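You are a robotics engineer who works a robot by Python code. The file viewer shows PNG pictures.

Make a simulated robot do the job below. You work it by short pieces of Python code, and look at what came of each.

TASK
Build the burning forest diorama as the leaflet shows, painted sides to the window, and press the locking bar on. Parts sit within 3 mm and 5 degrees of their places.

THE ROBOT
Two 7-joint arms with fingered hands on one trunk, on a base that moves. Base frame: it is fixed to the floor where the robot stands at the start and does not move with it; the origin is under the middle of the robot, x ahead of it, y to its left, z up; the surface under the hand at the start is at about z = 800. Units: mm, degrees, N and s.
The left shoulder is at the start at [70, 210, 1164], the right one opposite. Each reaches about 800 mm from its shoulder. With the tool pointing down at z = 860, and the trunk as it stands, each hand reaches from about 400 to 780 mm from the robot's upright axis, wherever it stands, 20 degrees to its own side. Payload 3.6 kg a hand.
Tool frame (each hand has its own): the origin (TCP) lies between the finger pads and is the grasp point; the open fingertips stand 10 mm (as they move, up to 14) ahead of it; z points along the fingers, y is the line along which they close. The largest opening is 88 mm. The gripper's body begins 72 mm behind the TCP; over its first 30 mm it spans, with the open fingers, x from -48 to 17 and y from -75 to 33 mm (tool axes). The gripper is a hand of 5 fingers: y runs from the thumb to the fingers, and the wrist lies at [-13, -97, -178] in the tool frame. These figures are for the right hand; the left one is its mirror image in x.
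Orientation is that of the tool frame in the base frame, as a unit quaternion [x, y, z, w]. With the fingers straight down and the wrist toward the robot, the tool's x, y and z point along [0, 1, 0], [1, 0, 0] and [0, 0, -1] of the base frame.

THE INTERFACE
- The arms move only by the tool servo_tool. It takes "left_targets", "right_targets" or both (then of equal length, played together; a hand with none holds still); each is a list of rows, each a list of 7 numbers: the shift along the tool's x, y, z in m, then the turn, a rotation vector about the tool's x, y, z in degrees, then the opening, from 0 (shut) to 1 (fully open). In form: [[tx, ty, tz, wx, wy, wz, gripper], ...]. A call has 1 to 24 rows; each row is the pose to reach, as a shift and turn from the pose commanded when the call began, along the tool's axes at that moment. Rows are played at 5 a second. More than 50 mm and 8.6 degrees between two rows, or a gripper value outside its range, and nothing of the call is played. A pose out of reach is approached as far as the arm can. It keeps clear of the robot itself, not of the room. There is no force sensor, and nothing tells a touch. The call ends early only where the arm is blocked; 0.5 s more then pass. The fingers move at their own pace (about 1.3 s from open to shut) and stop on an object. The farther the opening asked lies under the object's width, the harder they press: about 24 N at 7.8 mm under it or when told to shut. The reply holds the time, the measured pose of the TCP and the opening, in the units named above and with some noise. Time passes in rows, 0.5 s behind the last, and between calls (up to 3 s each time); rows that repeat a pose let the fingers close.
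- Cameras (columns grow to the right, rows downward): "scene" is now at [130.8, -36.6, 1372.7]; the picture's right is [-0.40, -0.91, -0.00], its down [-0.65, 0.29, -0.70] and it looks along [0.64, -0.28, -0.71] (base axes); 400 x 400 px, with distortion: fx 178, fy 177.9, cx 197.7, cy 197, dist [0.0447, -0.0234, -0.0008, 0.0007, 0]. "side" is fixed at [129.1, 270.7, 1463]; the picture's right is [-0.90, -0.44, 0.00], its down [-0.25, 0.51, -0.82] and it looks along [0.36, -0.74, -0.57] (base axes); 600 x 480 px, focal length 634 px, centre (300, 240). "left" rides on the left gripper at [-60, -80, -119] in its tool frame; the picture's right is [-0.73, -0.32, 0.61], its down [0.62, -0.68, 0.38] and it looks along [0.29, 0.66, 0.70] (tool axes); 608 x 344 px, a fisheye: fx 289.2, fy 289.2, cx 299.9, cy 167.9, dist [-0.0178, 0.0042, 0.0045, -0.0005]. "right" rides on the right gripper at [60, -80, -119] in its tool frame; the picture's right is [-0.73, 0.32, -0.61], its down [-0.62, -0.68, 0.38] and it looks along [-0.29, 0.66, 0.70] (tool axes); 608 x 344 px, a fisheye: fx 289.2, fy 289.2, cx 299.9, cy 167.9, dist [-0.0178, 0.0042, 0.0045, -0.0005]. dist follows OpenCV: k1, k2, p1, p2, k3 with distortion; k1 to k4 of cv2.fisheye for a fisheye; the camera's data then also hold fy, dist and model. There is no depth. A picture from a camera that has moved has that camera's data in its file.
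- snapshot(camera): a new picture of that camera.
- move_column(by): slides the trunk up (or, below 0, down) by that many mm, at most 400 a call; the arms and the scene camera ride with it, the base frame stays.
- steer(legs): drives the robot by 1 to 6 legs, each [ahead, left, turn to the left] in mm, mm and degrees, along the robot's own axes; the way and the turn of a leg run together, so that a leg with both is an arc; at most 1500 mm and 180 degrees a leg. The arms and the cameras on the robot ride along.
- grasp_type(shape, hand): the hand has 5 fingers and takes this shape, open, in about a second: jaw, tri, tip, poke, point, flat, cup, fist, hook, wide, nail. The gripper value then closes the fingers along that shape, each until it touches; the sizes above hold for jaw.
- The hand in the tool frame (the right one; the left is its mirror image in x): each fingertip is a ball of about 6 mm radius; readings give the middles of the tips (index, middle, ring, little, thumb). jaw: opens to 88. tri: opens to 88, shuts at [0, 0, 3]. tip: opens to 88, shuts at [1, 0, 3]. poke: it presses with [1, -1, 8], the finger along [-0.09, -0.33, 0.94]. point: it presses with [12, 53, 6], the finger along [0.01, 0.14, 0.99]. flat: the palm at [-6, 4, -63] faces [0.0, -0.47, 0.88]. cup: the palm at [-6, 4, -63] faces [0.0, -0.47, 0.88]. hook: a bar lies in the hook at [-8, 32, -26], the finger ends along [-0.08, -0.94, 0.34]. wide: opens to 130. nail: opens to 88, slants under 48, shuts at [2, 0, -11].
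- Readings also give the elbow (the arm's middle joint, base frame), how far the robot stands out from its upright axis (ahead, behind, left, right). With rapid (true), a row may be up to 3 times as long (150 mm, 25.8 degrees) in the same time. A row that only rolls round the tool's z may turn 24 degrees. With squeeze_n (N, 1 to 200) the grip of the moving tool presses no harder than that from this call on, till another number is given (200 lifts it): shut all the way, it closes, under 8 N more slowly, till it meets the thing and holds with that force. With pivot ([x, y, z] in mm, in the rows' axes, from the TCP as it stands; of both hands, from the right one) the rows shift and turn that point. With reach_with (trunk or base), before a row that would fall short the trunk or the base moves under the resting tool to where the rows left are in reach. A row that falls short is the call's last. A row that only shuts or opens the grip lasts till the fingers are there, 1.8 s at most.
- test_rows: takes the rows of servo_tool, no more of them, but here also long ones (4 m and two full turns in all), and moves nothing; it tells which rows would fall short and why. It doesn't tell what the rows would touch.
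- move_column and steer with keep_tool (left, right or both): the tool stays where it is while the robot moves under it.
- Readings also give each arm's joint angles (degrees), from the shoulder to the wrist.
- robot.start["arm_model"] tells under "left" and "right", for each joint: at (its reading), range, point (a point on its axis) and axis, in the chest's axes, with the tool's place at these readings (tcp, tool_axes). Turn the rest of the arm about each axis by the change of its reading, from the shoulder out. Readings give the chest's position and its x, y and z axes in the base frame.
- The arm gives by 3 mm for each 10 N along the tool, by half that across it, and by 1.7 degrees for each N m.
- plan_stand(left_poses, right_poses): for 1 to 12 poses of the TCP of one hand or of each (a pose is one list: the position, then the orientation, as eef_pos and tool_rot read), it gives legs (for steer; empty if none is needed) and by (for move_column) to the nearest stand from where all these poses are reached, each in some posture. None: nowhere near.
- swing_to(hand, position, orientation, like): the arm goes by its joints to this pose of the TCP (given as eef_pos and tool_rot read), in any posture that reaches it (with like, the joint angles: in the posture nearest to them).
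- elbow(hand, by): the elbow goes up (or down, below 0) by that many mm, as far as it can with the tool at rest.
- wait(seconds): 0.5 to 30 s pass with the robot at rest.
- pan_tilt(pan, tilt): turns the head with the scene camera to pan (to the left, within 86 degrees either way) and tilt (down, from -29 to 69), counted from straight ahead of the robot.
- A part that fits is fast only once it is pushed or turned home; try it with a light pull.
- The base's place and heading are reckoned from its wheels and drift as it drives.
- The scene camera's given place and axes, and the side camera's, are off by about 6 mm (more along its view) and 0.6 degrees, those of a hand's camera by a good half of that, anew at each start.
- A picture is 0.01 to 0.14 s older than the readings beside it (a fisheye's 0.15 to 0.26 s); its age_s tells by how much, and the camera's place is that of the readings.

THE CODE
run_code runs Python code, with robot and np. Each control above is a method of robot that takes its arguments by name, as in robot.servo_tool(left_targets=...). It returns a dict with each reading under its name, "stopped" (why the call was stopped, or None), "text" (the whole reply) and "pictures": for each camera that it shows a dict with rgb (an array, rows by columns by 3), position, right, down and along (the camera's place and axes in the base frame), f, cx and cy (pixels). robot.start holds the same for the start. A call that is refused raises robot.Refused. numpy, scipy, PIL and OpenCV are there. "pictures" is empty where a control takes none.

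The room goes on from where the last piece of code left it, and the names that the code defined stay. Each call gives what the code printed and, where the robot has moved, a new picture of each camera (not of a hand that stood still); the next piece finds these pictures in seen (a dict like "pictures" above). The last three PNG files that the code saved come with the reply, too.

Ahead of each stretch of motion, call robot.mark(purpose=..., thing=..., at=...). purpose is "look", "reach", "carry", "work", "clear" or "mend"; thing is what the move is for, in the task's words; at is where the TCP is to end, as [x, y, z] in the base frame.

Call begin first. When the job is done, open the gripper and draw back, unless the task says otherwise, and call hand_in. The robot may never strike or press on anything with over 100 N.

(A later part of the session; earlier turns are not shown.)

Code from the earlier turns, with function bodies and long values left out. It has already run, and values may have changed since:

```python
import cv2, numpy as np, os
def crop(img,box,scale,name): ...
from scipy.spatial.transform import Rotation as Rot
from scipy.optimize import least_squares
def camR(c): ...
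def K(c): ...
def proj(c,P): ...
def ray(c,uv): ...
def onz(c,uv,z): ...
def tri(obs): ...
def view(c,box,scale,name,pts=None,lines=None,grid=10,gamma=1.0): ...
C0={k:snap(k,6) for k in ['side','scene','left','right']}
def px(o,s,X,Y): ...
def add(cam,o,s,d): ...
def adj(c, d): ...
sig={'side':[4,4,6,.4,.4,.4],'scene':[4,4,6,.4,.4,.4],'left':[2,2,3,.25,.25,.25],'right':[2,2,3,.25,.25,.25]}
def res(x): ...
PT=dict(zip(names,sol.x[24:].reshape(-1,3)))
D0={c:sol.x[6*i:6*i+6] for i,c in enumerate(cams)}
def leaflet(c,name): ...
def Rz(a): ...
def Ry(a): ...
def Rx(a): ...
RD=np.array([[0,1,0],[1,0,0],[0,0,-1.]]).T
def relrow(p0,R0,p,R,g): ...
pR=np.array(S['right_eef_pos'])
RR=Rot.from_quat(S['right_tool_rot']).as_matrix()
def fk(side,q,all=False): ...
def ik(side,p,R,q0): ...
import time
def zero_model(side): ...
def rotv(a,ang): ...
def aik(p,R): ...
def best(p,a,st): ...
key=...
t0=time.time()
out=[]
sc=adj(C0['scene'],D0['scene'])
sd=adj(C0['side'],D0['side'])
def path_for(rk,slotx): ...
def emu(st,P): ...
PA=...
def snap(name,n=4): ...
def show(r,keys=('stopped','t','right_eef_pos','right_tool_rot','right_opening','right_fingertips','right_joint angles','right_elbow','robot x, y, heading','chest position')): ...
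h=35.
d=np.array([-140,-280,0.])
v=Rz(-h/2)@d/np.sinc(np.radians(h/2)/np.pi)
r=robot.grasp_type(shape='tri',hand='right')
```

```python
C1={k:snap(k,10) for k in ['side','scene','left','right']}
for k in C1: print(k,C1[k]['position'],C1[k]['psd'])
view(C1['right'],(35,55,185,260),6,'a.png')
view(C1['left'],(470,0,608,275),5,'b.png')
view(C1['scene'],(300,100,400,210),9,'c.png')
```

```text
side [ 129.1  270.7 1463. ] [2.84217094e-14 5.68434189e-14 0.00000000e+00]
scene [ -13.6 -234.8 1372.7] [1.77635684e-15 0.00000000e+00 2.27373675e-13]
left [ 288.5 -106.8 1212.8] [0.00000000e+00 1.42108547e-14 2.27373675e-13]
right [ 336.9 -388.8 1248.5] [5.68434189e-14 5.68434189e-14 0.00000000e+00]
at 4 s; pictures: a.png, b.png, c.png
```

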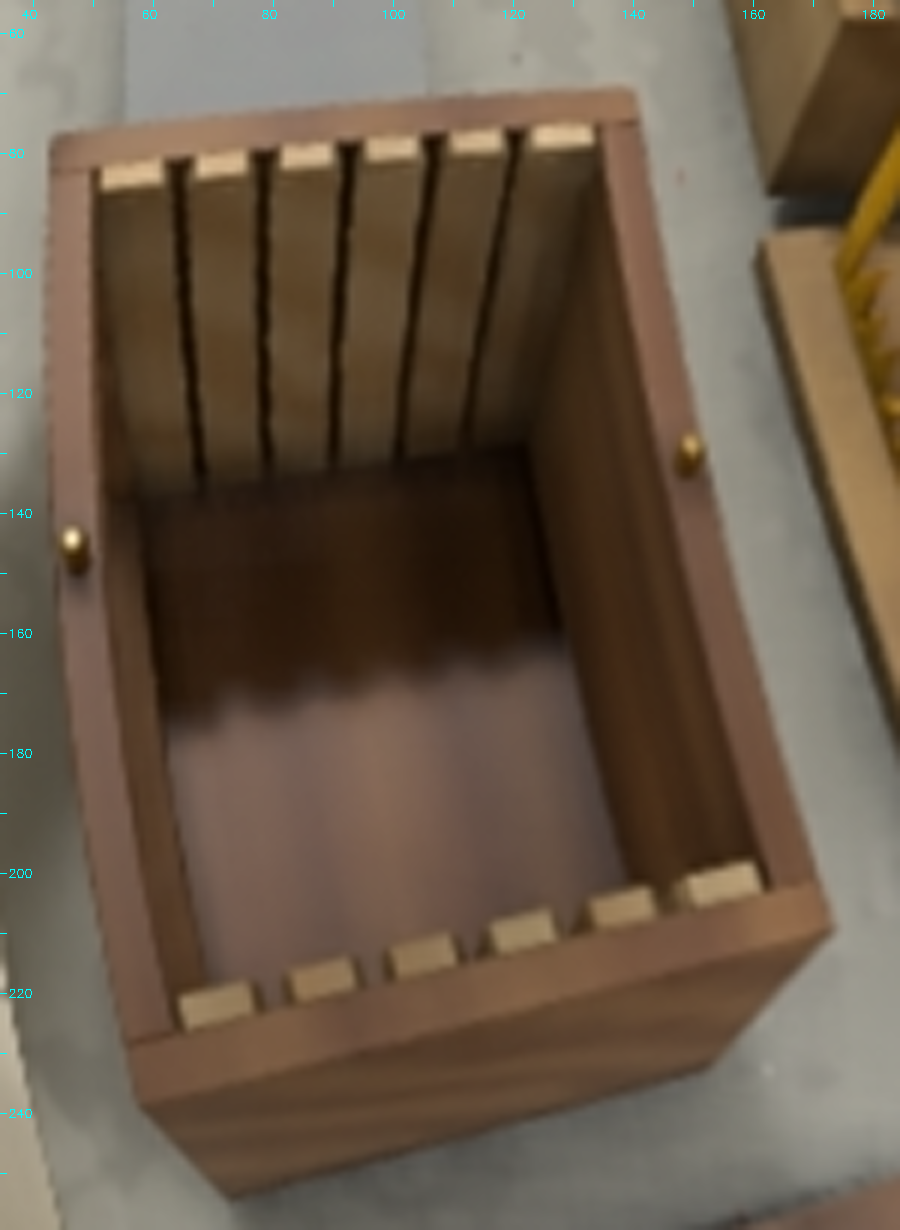

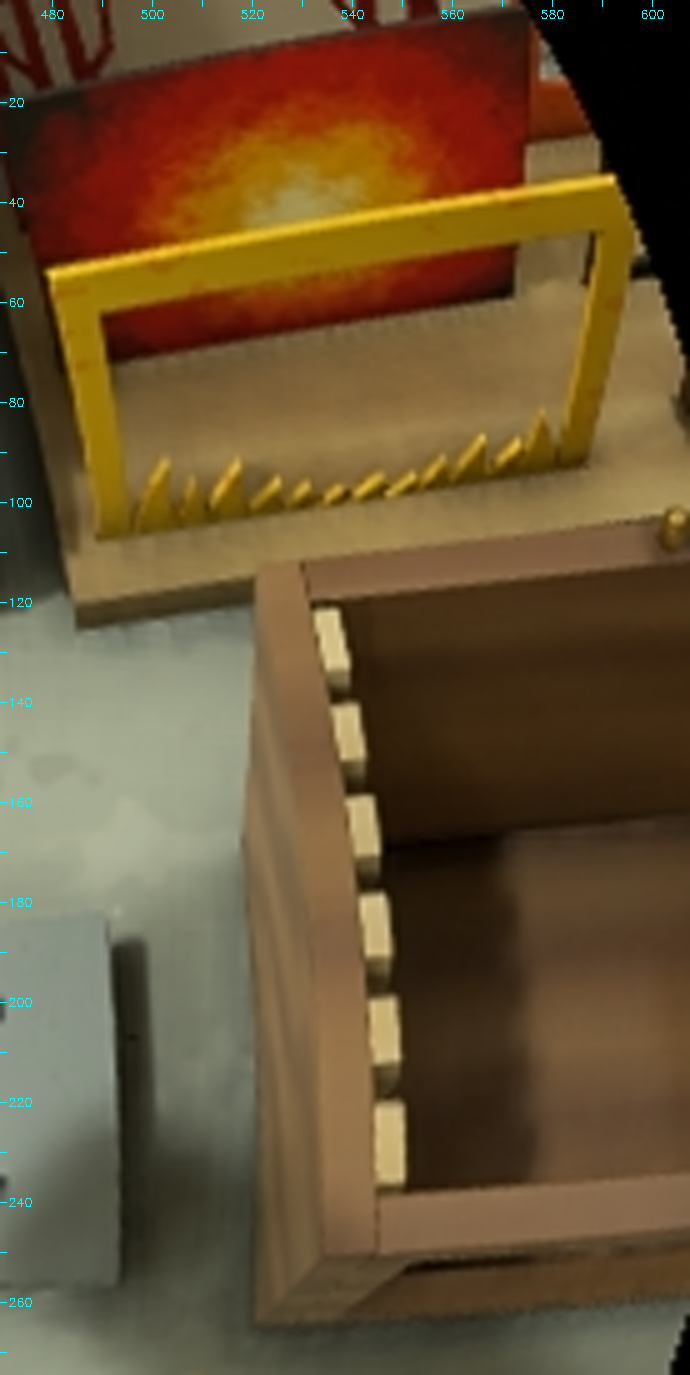

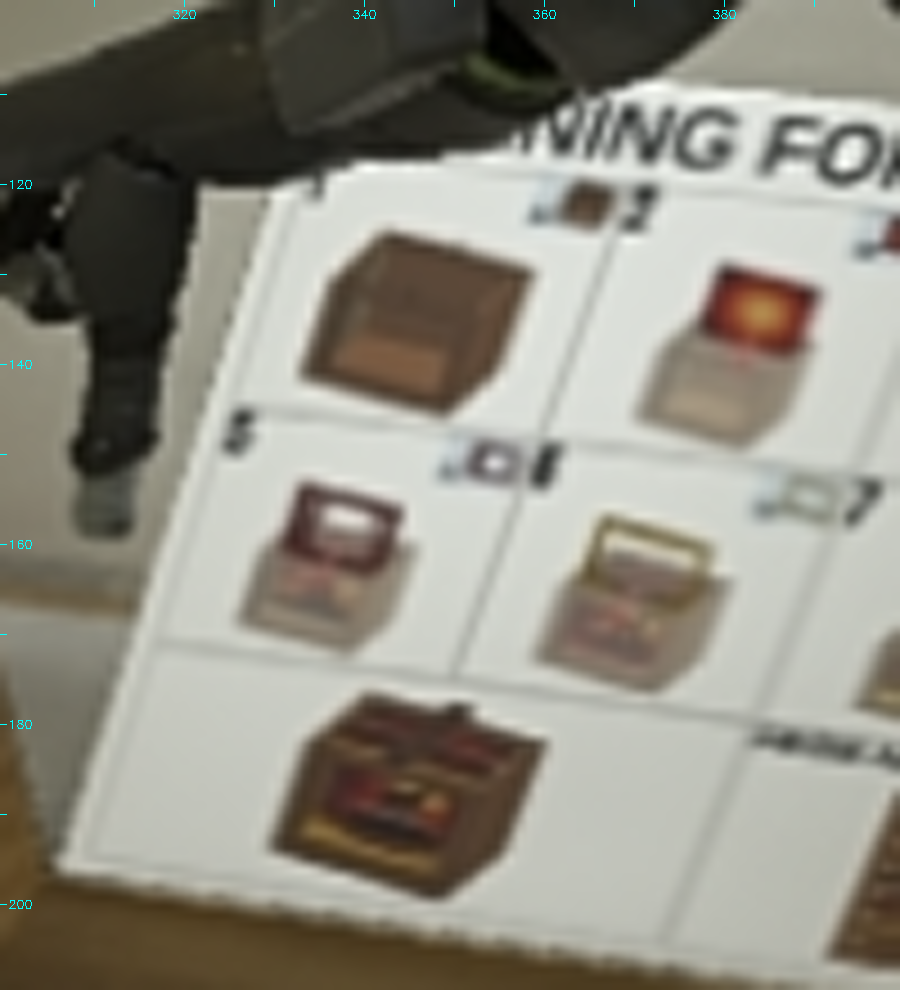

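```python
from scipy.ndimage import map_coordinates, gaussian_filter
PAR=dict(bx=381.7,by=-227.2,bz=950.,byaw=-1.8,A=95.,B=66.3,t=10.,H=142.,rd=6.,pitch=19.,mw=7.,fl=10.,
         W=168.,th=3.,PH=130.,rail=14.,rkz=824.,ptop=941.,
         sx=617.5,sy=-189.3,syaw=0.,ox=686.5,oy=-388.3,oyaw=0.,kx=618.,ky=-388.3,kyaw=0.,rx=686.,ry=-189.7,ryaw=0.,yx=550.5,yy=-190.,yyaw=0.)
def box_pose(P): return Rz(P['byaw']),np.array([P['bx'],P['by'],P['bz']])
def cub(R,o,lo,hi): return (R,o,np.array(lo,float),np.array(hi,float))
def box_geom(P):
    R,o=box_pose(P); A,B,t,H,rd=P['A'],P['B'],P['t'],P['H'],P['rd']; E=[]
    T=lambda p:o+R@np.array(p,float)
    def e(n,a,b,N=10): E.append((n,T(a),T(b),N))
    for s in(1,-1):
        e('bo',[s*B,-A+3,0],[s*B,A-3,0],16); e('bo',[-B+3,s*A,0],[B-3,s*A,0],12)
        e('bi',[s*(B-t),-A+t+rd+2,0],[s*(B-t),A-t-rd-2,0],16)
        for u in(1,-1): e('bv',[s*B,u*A,-4],[s*B,u*A,-H+4],10)
        e('bb',[s*B,-A+3,-H],[s*B,A-3,-H],10); e('bb',[-B+3,s*A,-H],[B-3,s*A,-H],8)
        for i in range(6):
            xc=(i-2.5)*P['pitch']; hw=(P['pitch']-P['mw'])/2
            e('rb',[xc-hw+2.5,s*(A-t),0],[xc+hw-2.5,s*(A-t),0],2)
            e('rf',[xc-hw+2.5,s*(A-t-rd),0],[xc+hw-2.5,s*(A-t-rd),0],2)
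            if i>0: e('rs',[xc-hw,s*(A-t-2),0],[xc-hw,s*(A-t-rd+2),0],2)
            if i<5: e('rs',[xc+hw,s*(A-t-2),0],[xc+hw,s*(A-t-rd+2),0],2)
    C=[cub(R,o,[B-t,-A,-H],[B,A,0]),cub(R,o,[-B,A-t,-H],[B,A,0]),cub(R,o,[-B,-A,-H],[B,-A+t,0]),cub(R,o,[-B,-A,-14],[-B+t,A,0]),cub(R,o,[-B,-A,-H],[B,A,-H+P['fl']])]
    return E,C
def panel_geom(P,k,R,o,zmin=None):
    # origin: middle of the top edge; x normal (away from window), y along width, z up
    W,th,PH,rl=P['W']/2,P['th']/2,P['PH'],P['rail']; E=[]; T=lambda p:o+R@np.array(p,float)
    L=PH if zmin is None else o[2]-zmin
    C=[cub(R,o,[-th,-W,-PH],[th,W,0])] if k=='s' else [cub(R,o,[-th,-W,-rl],[th,W,0]),cub(R,o,[-th,-W,-PH],[th,-W+rl,0]),cub(R,o,[-th,W-rl,-PH],[th,W,0]),cub(R,o,[-th,-W,-PH],[th,W,-PH+rl])]
    for s in(1,-1):
        E.append(('pt'+k,T([s*th,-W+3,0]),T([s*th,W-3,0]),16,(R@[s,0,0],R@[0,0,1])))
        if zmin is None: E.append(('pb'+k,T([s*th,-W+3,-PH]),T([s*th,W-3,-PH]),16,(R@[s,0,0],R@[0,0,-1])))
        for u in(1,-1): E.append(('ps'+k,T([s*th,u*W,-3]),T([s*th,u*W,-L+3]),12,(R@[s,0,0],R@[0,u,0])))
    return E,C
def rack_scene(P,which='sokry'):
    E,C=box_geom(P)
    for k in which:
        e,c=panel_geom(P,k,Rz(P[k+'yaw']),np.array([P[k+'x'],P[k+'y'],P['ptop']]),P['rkz']); E+=e; C+=c
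    return E,C
def occluded(cp,X,C,eps=.4):
    occ=np.zeros(len(X),bool)
    for R,o,lo,hi in C:
        a=(cp-o)@R; d=(X-o)@R-a; d=np.where(np.abs(d)<1e-9,1e-9,d)
        t1=(lo+eps-a)/d; t2=(hi-eps-a)/d; tn=np.minimum(t1,t2).max(1); tf=np.maximum(t1,t2).min(1)
        occ|=(tn<tf)&(tn<0.999)&(tf>0)
    return occ
def samples(E):
    X=[];D=[];idx=[]
    for i,e in enumerate(E):
        s=np.linspace(0,1,e[3])[:,None]; X.append(e[1]+(e[2]-e[1])*s); d=(e[2]-e[1]); D.append(np.tile(d/np.linalg.norm(d),(e[3],1))); idx+=[i]*e[3]
    return np.concatenate(X),np.concatenate(D),np.array(idx)
def visible(c,E,C,mask=None):
    X,D,idx=samples(E); cp=np.array(c['position']); ok=~occluded(cp,X,C)
    for i,e in enumerate(E):
        if len(e)>4:
            v=cp-(e[1]+e[2])/2
            if (v@e[4][0])*(v@e[4][1])>0: ok[idx==i]=False
    uv=proj(c,X); h,w=c['rgb'].shape[:2]
    ok&=(uv[:,0]>4)&(uv[:,0]<w-5)&(uv[:,1]>4)&(uv[:,1]<h-5)&(((X-cp)@c['along'])>0)
    if c.get('model')=='fisheye': ok&=np.hypot(uv[:,0]-c['cx'],uv[:,1]-c['cy'])<308
    if mask is not None:
        ii=np.clip(np.round(uv).astype(int),0,[w-1,h-1]); ok&=~mask[ii[:,1],ii[:,0]]
    return X,D,idx,uv,ok
def measure(c,E,C,rng=2.5,mask=None,gmin=5):
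    X,D,idx,uv,ok=visible(c,E,C,mask)
    tg=proj(c,X+D*.5)-uv; tg/=np.linalg.norm(tg,axis=1)[:,None]+1e-9; n=np.stack([-tg[:,1],tg[:,0]],1)
    img=c['rgb'].astype(np.float32); s=np.arange(-rng-1,rng+1.01,.25); prof=0
    for a in(-1,0,1):
        pts=uv[:,None,:]+n[:,None,:]*s[None,:,None]+tg[:,None,:]*a*.8
        prof=prof+np.stack([map_coordinates(img[...,k],[pts[...,1],pts[...,0]],order=3,mode='nearest') for k in range(3)],-1)/3
    g=np.linalg.norm(prof[:,4:]-prof[:,:-4],axis=2); sm=s[2:-2]
    ismax=np.zeros_like(g,bool); ismax[:,1:-1]=(g[:,1:-1]>=g[:,:-2])&(g[:,1:-1]>g[:,2:])
    sc=np.where(ismax,g*np.exp(-.5*(sm/(rng*.7))**2),0); j=np.clip(sc.argmax(1),1,g.shape[1]-2); r=np.arange(len(g))
    a,b,cc=g[r,j-1],g[r,j],g[r,j+1]; off=sm[j]+.25*np.clip(.5*(a-cc)/np.minimum(a-2*b+cc,-1e-6),-1,1)
    ok&=(sc.max(1)>0)&(b>gmin)
    return dict(sel=np.where(ok)[0],m=(uv+n*off[:,None])[ok],n=n[ok],w=np.clip(b[ok]/25,0.2,1),name=[E[i][0] for i in idx[ok]])
def overlay(c,E,C,box,scale,name,mask=None,M=None,gamma=1):
    X,D,idx,uv,ok=visible(c,E,C,mask); L=[]
    for i in range(len(E)):
        k=np.where(idx==i)[0]
        for a,b in zip(k[:-1],k[1:]):
            if ok[a] and ok[b]: L.append(uv[[a,b]])
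    view(c,box,scale,name,lines=L,pts=None if M is None else M['m'],gamma=gamma)
def polymask(shape,polys):
    m=np.zeros(shape[:2],np.uint8)
    for p in polys: cv2.fillPoly(m,[np.array(p,np.int32)],1)
    return m>0
MR=polymask((344,608),[[(292,150),(312,125),(380,95),(440,112),(608,140),(608,344),(440,344),(400,255),(330,290),(250,328),(226,315),(232,285),(285,245),(310,205),(328,180),(300,172)]])
ML=polymask((344,608),[[(0,100),(170,90),(230,95),(305,145),(300,175),(265,178),(295,235),(365,290),(360,322),(300,305),(200,245),(160,344),(0,344)]])
PICS=[dict(c=C0['side'],cam='side',moved=0,mask=polymask((480,600),[[(0,80),(100,50),(190,130),(170,160),(95,215),(120,300),(100,310),(55,240),(0,290)],[(0,280),(12,280),(100,402),(115,420),(120,480),(0,480)]])),
      dict(c=C0['right'],cam='right',moved=0,mask=MR),dict(c=C0['left'],cam='left',moved=0,mask=ML),dict(c=C0['scene'],cam='scene',moved=0,mask=None),
      dict(c=C1['right'],cam='right',moved=1,mask=MR),dict(c=C1['left'],cam='left',moved=1,mask=ML),dict(c=C1['scene'],cam='scene',moved=1,mask=None),
      dict(c=C1['side'],cam='side',moved=0,mask=polymask((480,600),[[(145,370),(185,300),(280,220),(330,120),(600,100),(600,480),(145,480)],[(0,280),(12,280),(100,402),(115,420),(120,480),(0,480)]]))]
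for p in PICS: p['which']='sokry'; p['d']=np.zeros(6)
MOUNT={k:D0[k].copy() for k in D0}; DRIFT=np.zeros(3)
def camof(p,MO=None,DR=None,d=None):
    MO=MOUNT if MO is None else MO; DR=DRIFT if DR is None else DR; d=p['d'] if d is None else d
    c=adj(p['c'],MO[p['cam']]+d)
    if (not p['moved']) and p['cam']!='side':   # world = present base frame; pictures from before the drive carry its drift
        R=Rz(DR[2]); o=np.array([450,-250,0.]); c['position']=R@(c['position']-o)+o+[DR[0],DR[1],0]
        for k in('right','down','along'): c[k]=R@c[k]
    return c
E,C=rack_scene(PAR)
overlay(camof(PICS[4]),E,C,(35,45,335,280),4,'a.png',MR)
overlay(camof(PICS[0]),E,C,(20,170,400,480),3,'b.png',PICS[0]['mask'])
```

```text
at 4 s; pictures: a.png, b.png
```

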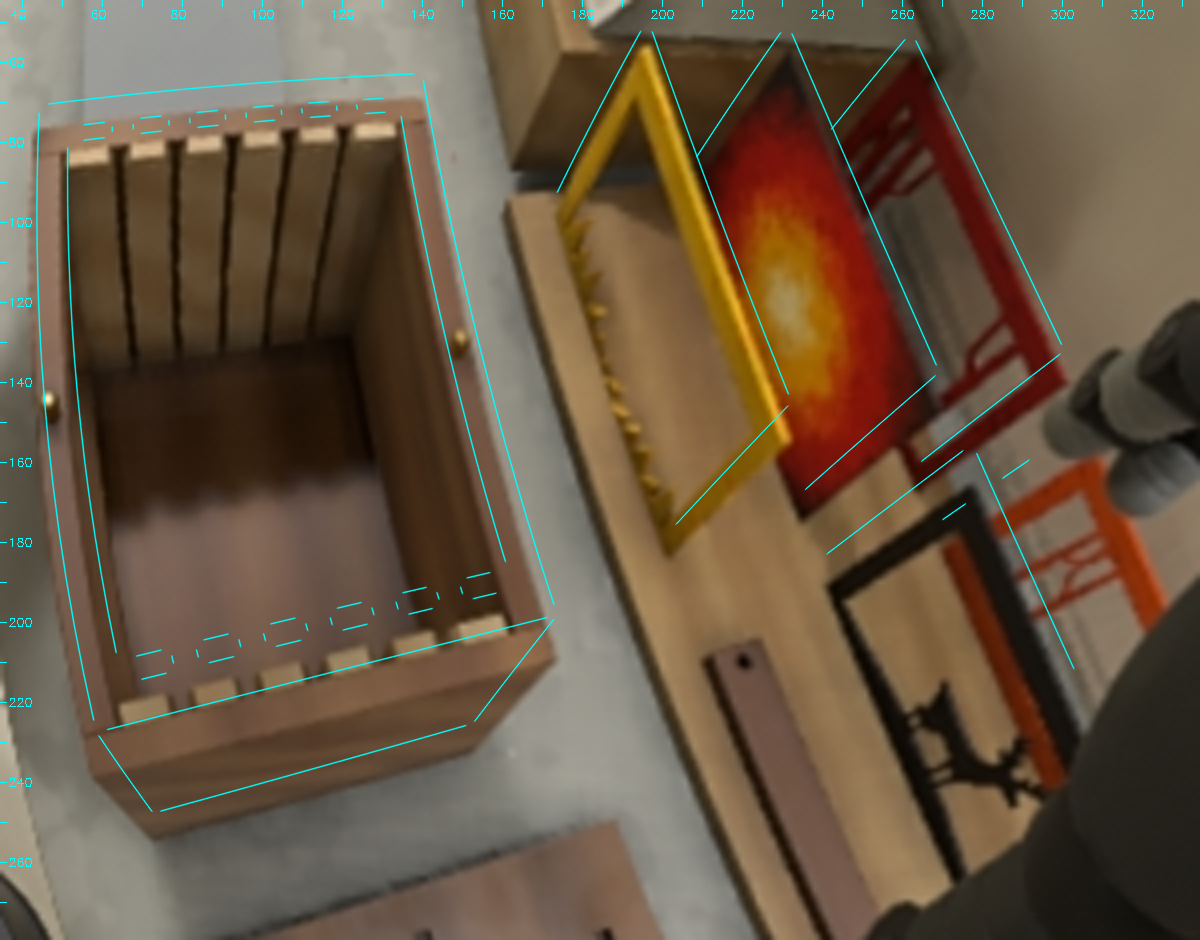

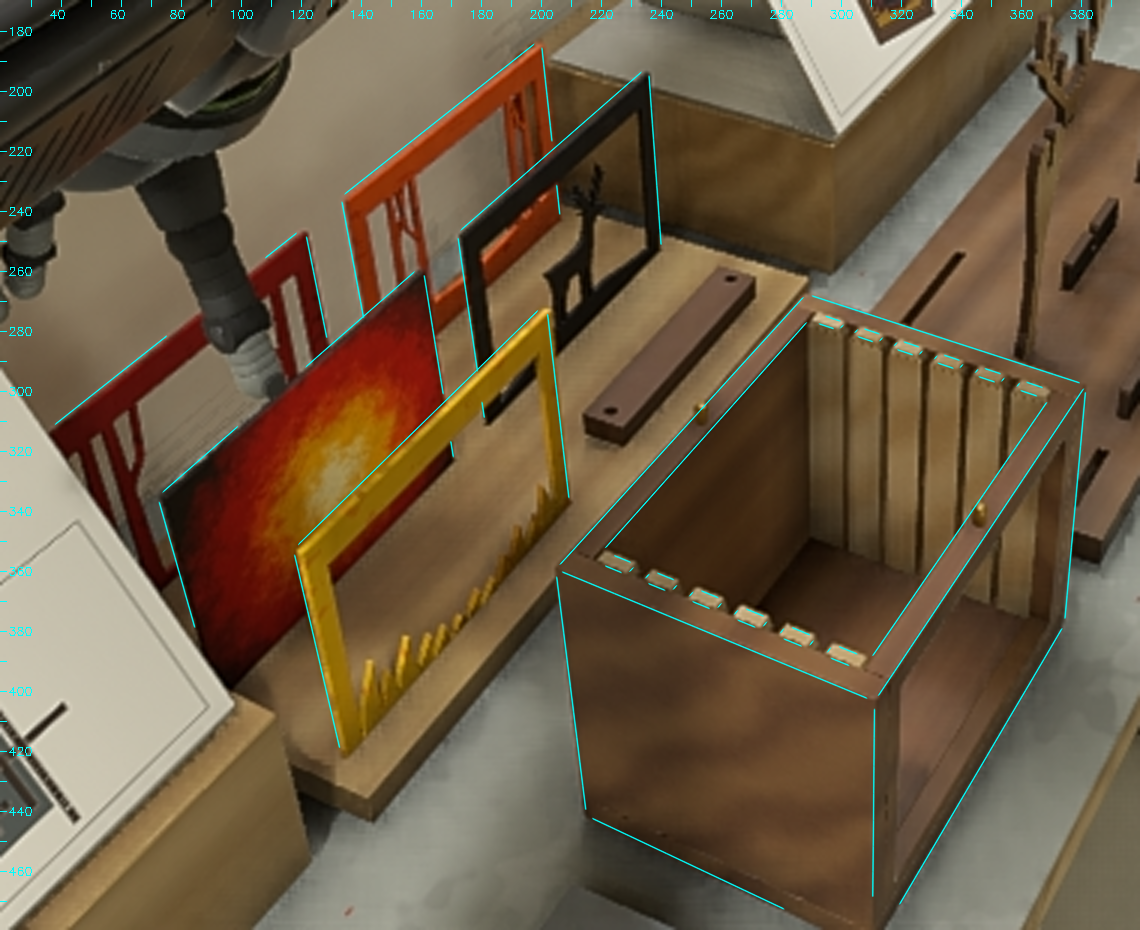

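```python
def camof(p,MO=None,DR=None,d=None):
    MO=MOUNT if MO is None else MO; DR=DRIFT if DR is None else DR; d=p['d'] if d is None else d
    c=adj(p['c'],MO[p['cam']]+d)
    if (not p['moved']) or p['cam']=='side':
        R=Rz(DR[2]); o=np.array([450,-250,0.]); c['position']=R@(c['position']-o)+o+[DR[0],DR[1],0]
        for k in('right','down','along'): c[k]=R@c[k]
    return c
o1=[(4,'bFL',px((35,55),6,50,133)),(4,'bBL',px((35,55),6,636,87)),(4,'bBR',px((35,55),6,836,930)),(4,'bFR',px((35,55),6,138,1105)),(4,'yTR',px((35,45),4,790,440)),(4,'yTL',px((35,45),4,645,45)),(4,'rTR',px((35,45),4,1066,382)),
    (5,'bBL',px((470,0),5,256,565)),(5,'bFL',px((470,0),5,324,1256)),(5,'yTL',px((470,0),5,45,272)),(5,'yTR',px((470,0),5,612,175))]
def mv(p,DR): o=np.array([450,-250,0.]); return Rz(DR[2])@(p-o)+o+[DR[0],DR[1],0]
s=least_squares(lambda DR:np.concatenate([proj(camof(PICS[i]),mv(PT[n],DR))[0]-uv for i,n,uv in o1]),np.zeros(3)); print(s.x,np.round(s.fun,1))
DRIFT=s.x.copy()
for k in 'bsokry':
    p=mv(np.array([PAR[k+'x'],PAR[k+'y'],0]),DRIFT); PAR[k+'x'],PAR[k+'y']=p[:2]; PAR[k+'yaw']+=DRIFT[2]
PSIG={'right':[.6,.6,.6,.1,.1,.1],'left':[.6,.6,.6,.1,.1,.1],'scene':[.6,.6,.6,.1,.1,.1],'side':[.01,.01,.01,.001,.001,.001]}
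def scene_of(P,p):
    return p['scene'](P) if 'scene' in p else rack_scene(P,p['which'])
def bundle(pics,free,rng=2.,iters=2,fitmount=True,prior=None,verbose=True):
    global DRIFT
    for it in range(iters):
        Ms=[]
        for p in pics:
            E,C=scene_of(PAR,p); Ms.append(measure(camof(p),E,C,rng,p['mask']))
        nf=len(free); cams=list(MOUNT) if fitmount else []; nm=6*len(cams)+(3 if fitmount else 0)
        x0=np.r_[[PAR[k] for k in free],np.concatenate([MOUNT[c] for c in cams]+[DRIFT]) if fitmount else [],np.concatenate([p['d'] for p in pics])]
        def unpack(x):
            P=dict(PAR); P.update(zip(free,x[:nf])); MO=dict(MOUNT); MO.update({c:x[nf+6*i:nf+6*i+6] for i,c in enumerate(cams)})
            return P,MO,(x[nf+nm-3:nf+nm] if fitmount else DRIFT),x[nf+nm:].reshape(-1,6)
        cache={}
        def f(x,parts=False):
            P,MO,DR,ds=unpack(x); r=[]
            for ip,(p,M,d) in enumerate(zip(pics,Ms,ds)):
                ky=(ip,x[:nf].tobytes())
                if ky not in cache: cache[ky]=samples(scene_of(P,p)[0])[0][M['sel']]
                e=((proj(camof(p,MO,DR,d),cache[ky])-M['m'])*M['n']).sum(1)
                r.append(e if parts else np.sign(e)*np.sqrt(np.log1p((e/.5)**2))*M['w']*.8)
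            if parts: return r
            r+=[MO[c]/sig[c] for c in cams]+[d/PSIG[p['cam']] for p,d in zip(pics,ds)]
            r.append(np.array([(P[k]-prior[k][0])/prior[k][1] for k in (prior or {}) if k in free])); r.append((x[:nf]-x0[:nf])/20)
            return np.concatenate(r)
        s=least_squares(f,x0,max_nfev=12,diff_step=None,x_scale='jac')
        P,MO,DR,ds=unpack(s.x); PAR.update(P); MOUNT.update({k:np.array(v) for k,v in MO.items()}); DRIFT=np.array(DR)
        for p,d in zip(pics,ds): p['d']=d.copy()
    sd=np.sqrt(np.diag(np.linalg.pinv(s.jac.T@s.jac)))
    if verbose:
        print(' '.join('%s=%.2f(%.2f)'%(k,PAR[k],e) for k,e in zip(free,sd)))
        if fitmount: print({k:np.round(v,2).tolist() for k,v in MOUNT.items()},np.round(DRIFT,2))
        for p,e in zip(pics,f(s.x,True)): print(p['cam'],len(e),'med|e| %.2f'%np.median(np.abs(e)),np.round(p['d'],2))
    return Ms
t0=time.time()
FREE=['bx','by','bz','byaw','A','B','t','H','rd','pitch','mw','W','th','ptop']+[k+a for k in 'sokry' for a in('x','y','yaw')]
Ms=bundle(PICS,FREE,2.,3,prior={'th':(3,.7)}); print(time.time()-t0)
E,C=rack_scene(PAR)
overlay(camof(PICS[4]),E,C,(35,45,335,280),4,'a.png',MR)
overlay(camof(PICS[0]),E,C,(20,170,400,480),3,'b.png',PICS[0]['mask'])
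overlay(camof(PICS[5]),E,C,(440,0,608,275),4,'c.png',ML)
```

```text
[ -2.70701751 -11.24960246  -0.49241568] [-0.6 -0.1 -0.3  0.3  0.8 -1.3  2.   0.2  0.4 -0.3  1.3  0.3  0.5 -0.5
 -0.9  0.8 -1.5  2.  -1.1 -0.6  5.  -1.3]
bx=377.73(1.76) by=-240.57(1.47) bz=951.66(2.62) byaw=-2.57(0.15) A=94.66(0.62) B=66.27(0.44) t=9.85(0.10) H=142.37(1.12) rd=5.69(0.12) pitch=18.81(0.13) mw=7.31(0.13) W=167.21(1.13) th=3.54(0.32) ptop=941.90(2.71) sx=611.14(2.85) sy=-206.16(1.75) syaw=-0.71(0.18) ox=674.03(3.27) oy=-402.97(2.09) oyaw=-0.61(0.20) kx=608.64(2.90) ky=-403.74(1.99) kyaw=-0.57(0.20) rx=678.33(3.24) ry=-206.67(1.85) ryaw=-0.72(0.21) yx=543.87(2.48) yy=-205.04(1.66) yyaw=-0.70(0.17)
{'side': [-2.95, 5.39, 9.06, 0.08, -0.0, -0.11], 'scene': [-1.61, 3.99, 10.07, 0.04, 0.29, -0.59], 'left': [-1.33, 2.62, -1.66, 0.11, 0.25, -0.02], 'right': [4.23, 0.13, -1.14, -0.28, 0.04, -0.25]} [ -3.15 -12.78  -0.8 ]
side 378 med|e| 0.13 [-0. -0.  0.  0. -0.  0.]
right 336 med|e| 0.16 [ 0.4  -0.2  -0.16  0.03 -0.01 -0.01]
left 222 med|e| 0.15 [ 0.15  0.03 -0.08  0.01  0.05  0.02]
scene 403 med|e| 0.12 [-0.15  0.17 -0.08 -0.01 -0.02 -0.01]
right 340 med|e| 0.18 [-0.02  0.21  0.12 -0.07  0.02 -0.03]
left 184 med|e| 0.17 [-0.27  0.21  0.01  0.01 -0.01 -0.02]
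scene 371 med|e| 0.12 [ 0.11 -0.08  0.18  0.02  0.04 -0.03]
side 156 med|e| 0.17 [ 0.  0.  0. -0.  0. -0.]
75.95937204360962
at 4 s; pictures: a.png, b.png, c.png
```

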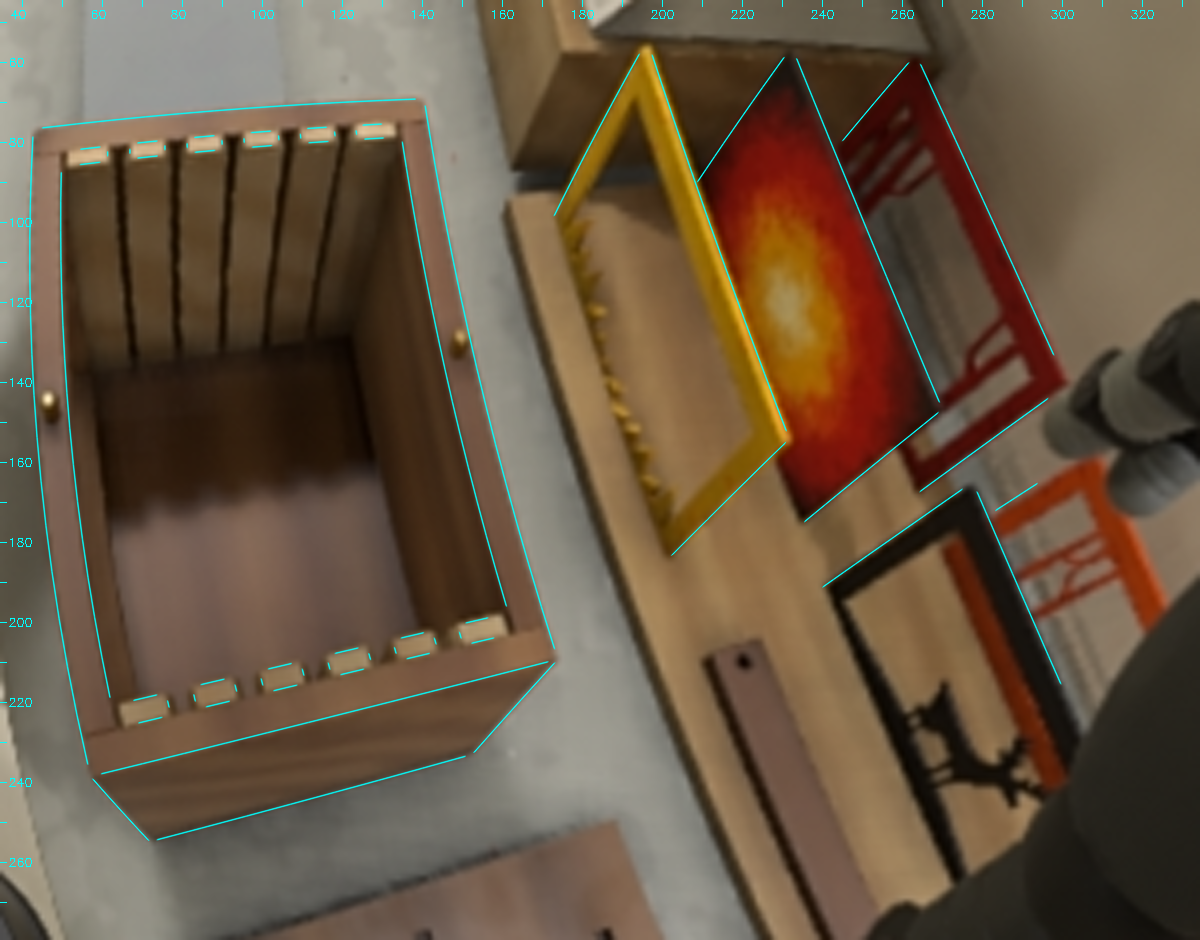

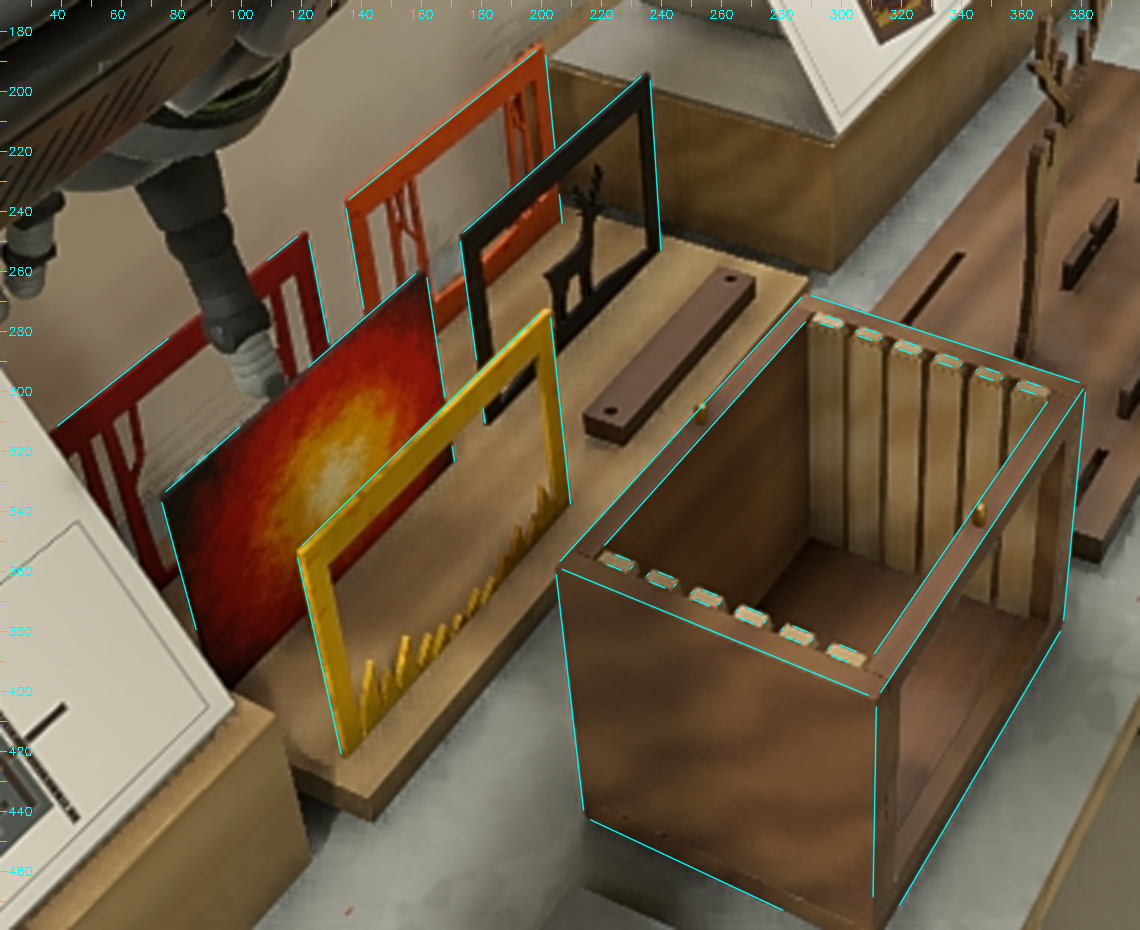

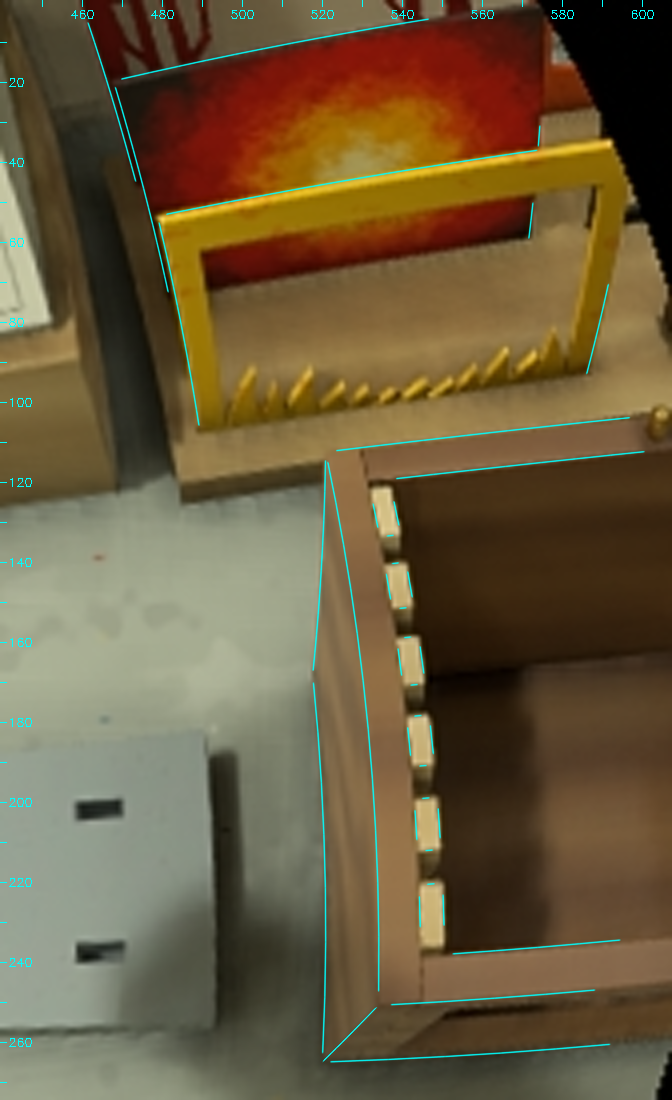

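```python
from scipy.spatial.transform import Slerp
from scipy.interpolate import PchipInterpolator
CMD={'right':[np.array([436.2,-392.5,1128.5]),Rz(35)@RD,1.0],'left':[np.array([319.5,-10.7,1094.4]),Rz(35)@RD,1.0]}
LOG=[]
def traj(side,wps,n=None,v=36.,ease=True):
    # wps: list of (p,R,g); smooth path through them, eased in and out
    p0,R0,g0=CMD[side]; P=np.array([p0]+[w[0] for w in wps],float); Rs=Rot.from_matrix([R0]+[w[1] for w in wps]); G=np.array([g0]+[w[2] for w in wps])
    seg=np.maximum(np.maximum(np.linalg.norm(np.diff(P,axis=0),axis=1),np.degrees((Rs[:-1].inv()*Rs[1:]).magnitude())*5.5),1e-3)
    u=np.r_[0,np.cumsum(seg)]; L=u[-1]
    if n is None: n=int(np.ceil(L/v*(1.25 if ease else 1)))+(1 if ease else 0)
    t=np.arange(1,n+1)/n
    if ease:
        tt=np.linspace(0,1,400); sp=np.clip(np.minimum(tt,1-tt)/.22,.15,1); cs=np.cumsum(sp); cs=(cs-cs[0])/(cs[-1]-cs[0]); t=np.interp(t,tt,cs)
    s=np.clip(t*L,0,L); Pi=PchipInterpolator(u,P)(s) if len(u)>2 else P[0]+(P[1]-P[0])*(s/L)[:,None]
    Ri=Slerp(u,Rs)(s).as_matrix(); Gi=np.interp(s,u,G)
    return [(Pi[i],Ri[i],float(np.clip(Gi[i],0,1))) for i in range(n)]
def rows_of(side,T): return [[float(a) for a in relrow(CMD[side][0],CMD[side][1],p,R,g)] for p,R,g in T]
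def play(right=None,left=None,test=False,**kw):
    a={}
    if right is not None: a['right_targets']=rows_of('right',right)
    if left is not None: a['left_targets']=rows_of('left',left)
    if test: return robot.test_rows(**a)['text'].split('fingertips at')[0]
    r=robot.servo_tool(**a,**kw)
    for s,T in(('right',right),('left',left)):
        if T is None: continue
        CMD[s]=[np.array(T[-1][0]),T[-1][1],T[-1][2]]
        dp=np.array(r[s+'_eef_pos'])-CMD[s][0]; dr=np.degrees(Rot.from_matrix(Rot.from_quat(r[s+'_tool_rot']).as_matrix()@CMD[s][1].T).as_rotvec())
        print(s,'t',r['t'],'cmd',np.round(CMD[s][0],1),'meas-cmd',np.round(dp,1),np.round(dr,2),'open',r[s+'_opening'],'stopped',r['stopped'])
        if s=='right': LOG.append((CMD[s][0].copy(),CMD[s][1].copy(),dp,dr,r)); print('   q',r['right_joint angles'],'chest z',r['chest position'][2],'tips',[r['right_fingertips'][i] for i in(0,1,4)])
    if 'short' in r['text'] or r['stopped']: print(r['text'][:600])
    return r
TR=traj('right',[([560,-250,1050],Rz(8)@RD,.55),([611,-206,972],Rz(-.7)@RD,.3)],n=14)
pl=np.array([-138.8,-279.3,0])+Rz(35)@np.array([450,200,1050.]); print(pl)
TL=traj('left',[(pl,Rz(35)@RD,1.)],n=14)
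print(play(TR,None,test=True)); print(play(None,TL,test=True))
```

```text
[ 115.10313266  142.63980522 1050.        ]
every row is in reach
right 
every row is in reach
left
at 4 s; pictures: scene, side
```

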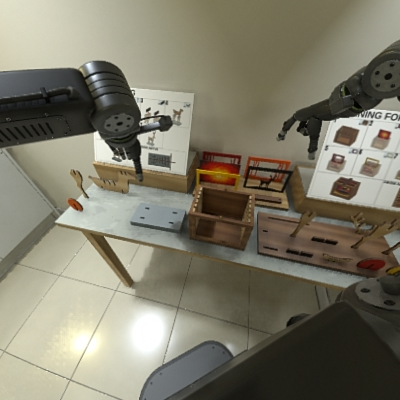

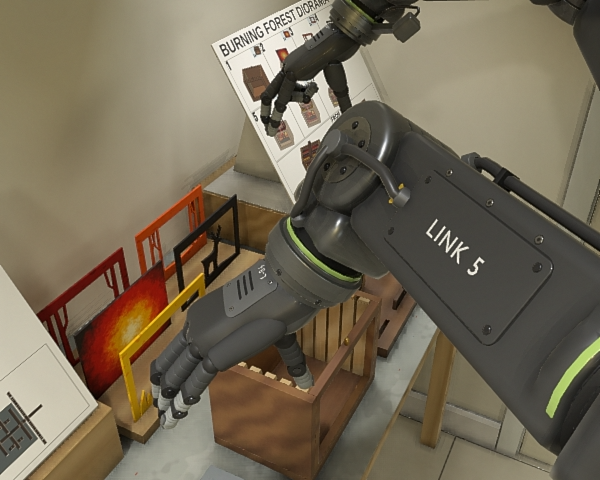

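```python
robot.mark(purpose='reach',thing='fire backdrop panel',at=[611,-206,939])
r=play(TR,TL)
C2={k:snap(k,8) for k in ['side','right']}
view(C2['right'],(0,0,608,344),2,'a.png',grid=20)
view(C2['side'],(0,150,260,420),4,'b.png')
```

```text
right t 8.0 cmd [ 611. -206.  972.] meas-cmd [1.1 0.2 2.3] [-0.08  0.24  0.05] open 25.4 stopped None
   q [-60.9, 144.2, 32.4, 73.4, 87.0, -46.3, 76.0] chest z 1163.1 tips [[6.7, 18.9, 2.6], [-7.5, 19.0, 3.9], [0.2, -19.1, 3.9]]
left t 8.0 cmd [ 115.1  142.6 1050. ] meas-cmd [-2.6 -1.2 -1.1] [-0.05  0.15 -0.18] open 87.8 stopped None
at 8 s; pictures: scene, right, left, side, a.png, b.png
```

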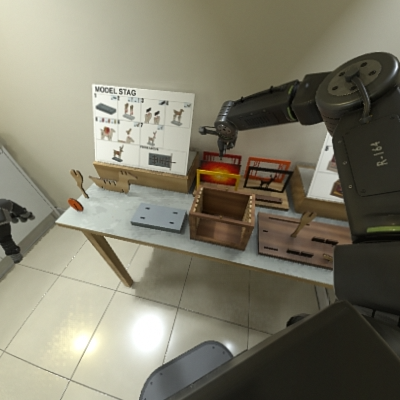

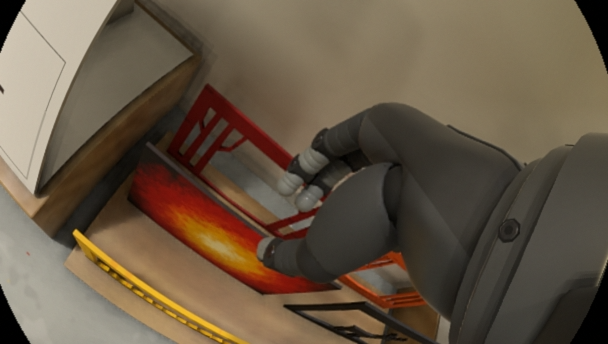

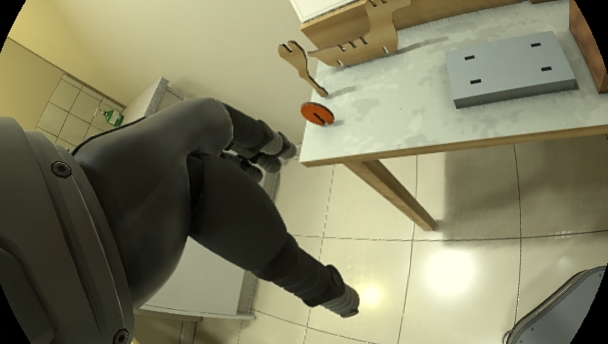

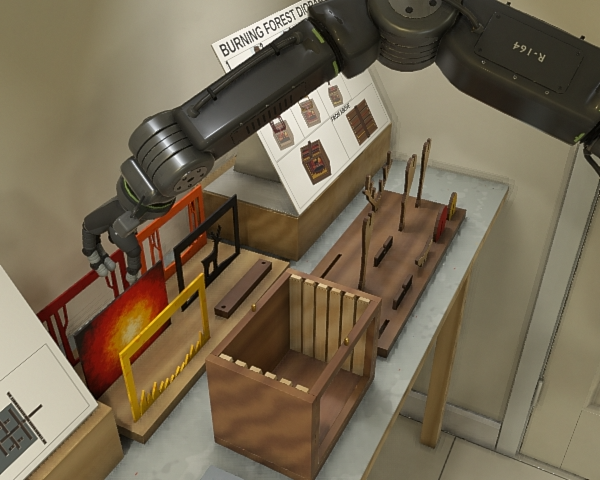

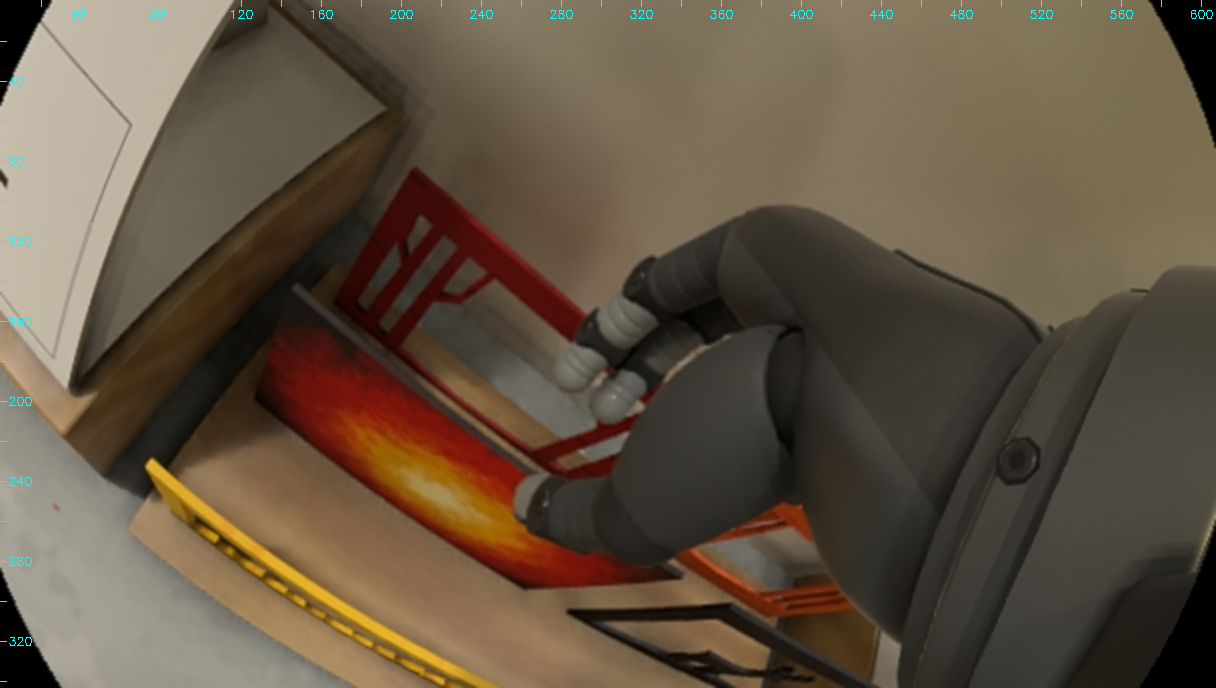

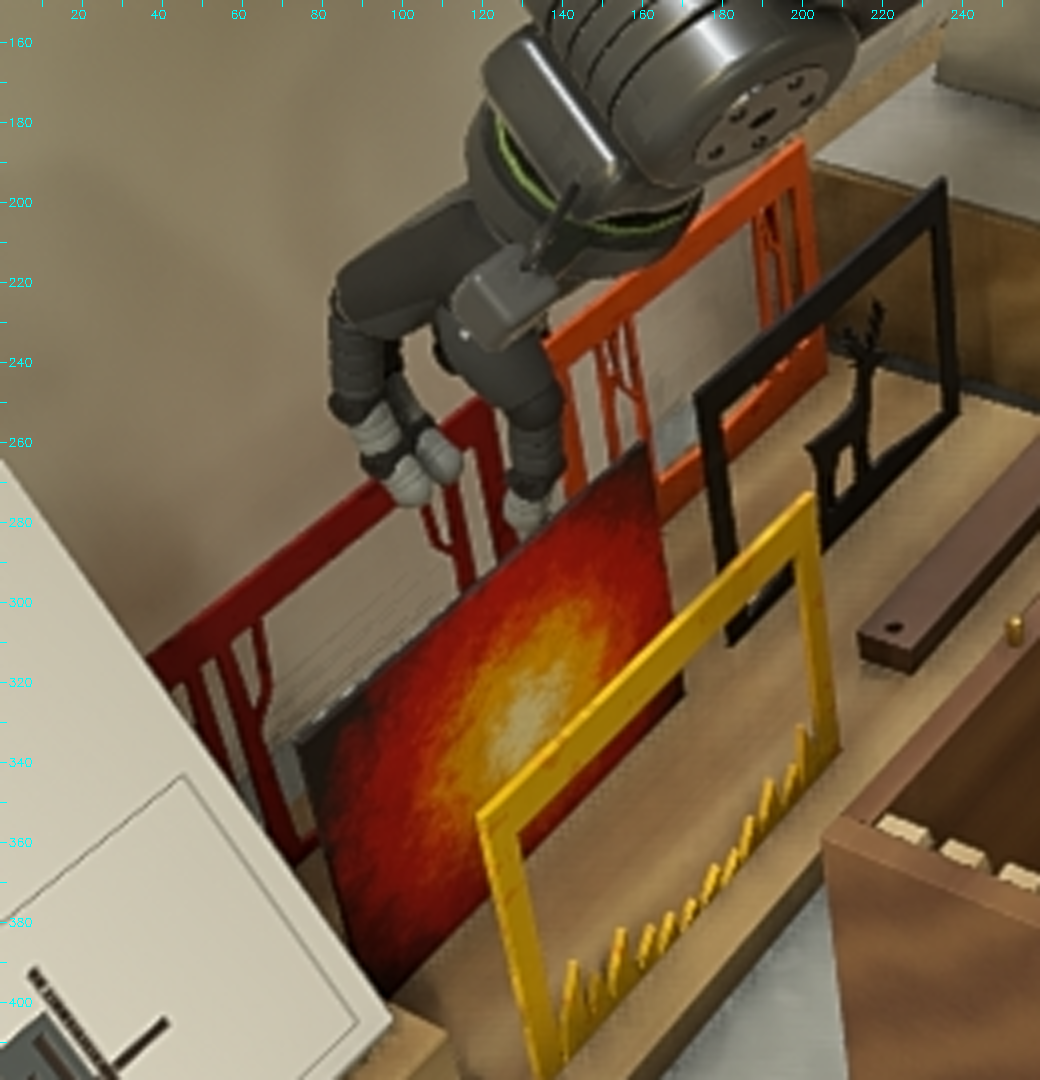

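```python
MR2=polymask((344,608),[[(273,185),(285,160),(312,125),(380,95),(440,112),(608,125),(608,344),(440,344),(425,300),(398,255),(365,262),(340,282),(310,287),(255,265),(254,240),(300,235),(305,218),(292,210),(280,200)]])
MS0=[[(0,262),(3,262),(100,402),(115,420),(120,480),(0,480)]]
p1=dict(c=C2['right'],cam='right',moved=1,mask=MR2,which='sokry',d=np.zeros(6))
p2=dict(c=C2['side'],cam='side',moved=1,mask=polymask((480,600),MS0+[[(78,215),(120,150),(220,150),(205,185),(145,240),(145,285),(128,290),(90,278),(78,255)]]),which='sokry',d=np.zeros(6))
PICS=PICS[:7]+[p2,p1]
Ms=bundle([p1],[],3.5,2,fitmount=False)
Ms=bundle(PICS,FREE,1.5,2,prior={'th':(3,.7)})
def tipcircles(c,r,pose=None):
    p=np.array(r['right_eef_pos']); R=Rot.from_quat(r['right_tool_rot']).as_matrix(); L=[]
    if pose is not None: p,R=pose
    for i in(0,1,4):
        X=p+R@np.array(r['right_fingertips'][i]); v=X-c['position']; v/=np.linalg.norm(v); a=np.cross(v,[0,0,1.]); a/=np.linalg.norm(a); b=np.cross(v,a)
        t=np.linspace(0,2*np.pi,25)[:,None]; L.append(proj(c,X+6*(np.cos(t)*a+np.sin(t)*b)))
    return L
view(adj(C2['right'],MOUNT['right']),(240,140,360,280),8,'a.png',lines=tipcircles(adj(C2['right'],MOUNT['right']),r))
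view(camof(p2),(75,230,165,310),10,'b.png',lines=tipcircles(camof(p2),r))
E,C=rack_scene(PAR); overlay(camof(p1),E,C,(50,70,440,344),3,'c.png',MR2)
```

```text
right 106 med|e| 0.27 [ 1.39  1.42 -0.66 -0.38  0.13  0.02]
bx=379.10(1.21) by=-239.92(1.13) bz=949.62(1.67) byaw=-2.48(0.12) A=95.16(0.25) B=66.60(0.18) t=9.91(0.08) H=143.37(0.59) rd=5.78(0.10) pitch=18.91(0.06) mw=7.33(0.12) W=168.43(0.46) th=3.08(0.19) ptop=939.72(1.70) sx=613.90(1.19) sy=-204.89(1.14) syaw=-0.59(0.14) ox=677.82(1.26) oy=-403.04(1.12) oyaw=-0.46(0.19) kx=611.88(1.18) ky=-403.69(1.08) kyaw=-0.47(0.16) rx=681.55(1.26) ry=-205.36(1.16) ryaw=-0.63(0.19) yx=546.22(1.17) yy=-203.94(1.13) yyaw=-0.63(0.13)
{'side': [-2.74, 4.34, 7.2, -0.05, -0.09, -0.14], 'scene': [-1.9, 4.33, 9.65, 0.04, 0.25, -0.64], 'left': [-1.41, 2.45, -0.3, 0.08, 0.17, -0.09], 'right': [4.81, 0.1, 0.02, -0.35, 0.06, -0.28]} [ -2.89 -11.73  -0.72]
side 378 med|e| 0.12 [ 0. -0. -0.  0.  0.  0.]
right 336 med|e| 0.17 [ 0.42 -0.23 -0.29  0.07  0.   -0.02]
left 221 med|e| 0.14 [ 0.16 -0.01 -0.04  0.03  0.06  0.02]
scene 402 med|e| 0.11 [-0.14  0.15 -0.07 -0.01 -0.01  0.01]
right 340 med|e| 0.18 [-0.02  0.09  0.16  0.02 -0.01 -0.06]
left 182 med|e| 0.17 [-0.29  0.23  0.03 -0.01 -0.03 -0.03]
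scene 372 med|e| 0.12 [ 0.1  -0.06  0.16  0.01  0.03 -0.05]
side 344 med|e| 0.10 [-0.  0.  0. -0. -0. -0.]
right 105 med|e| 0.12 [ 0.04  0.15  0.13 -0.15  0.01  0.04]
at 8 s; pictures: a.png, b.png, c.png
```

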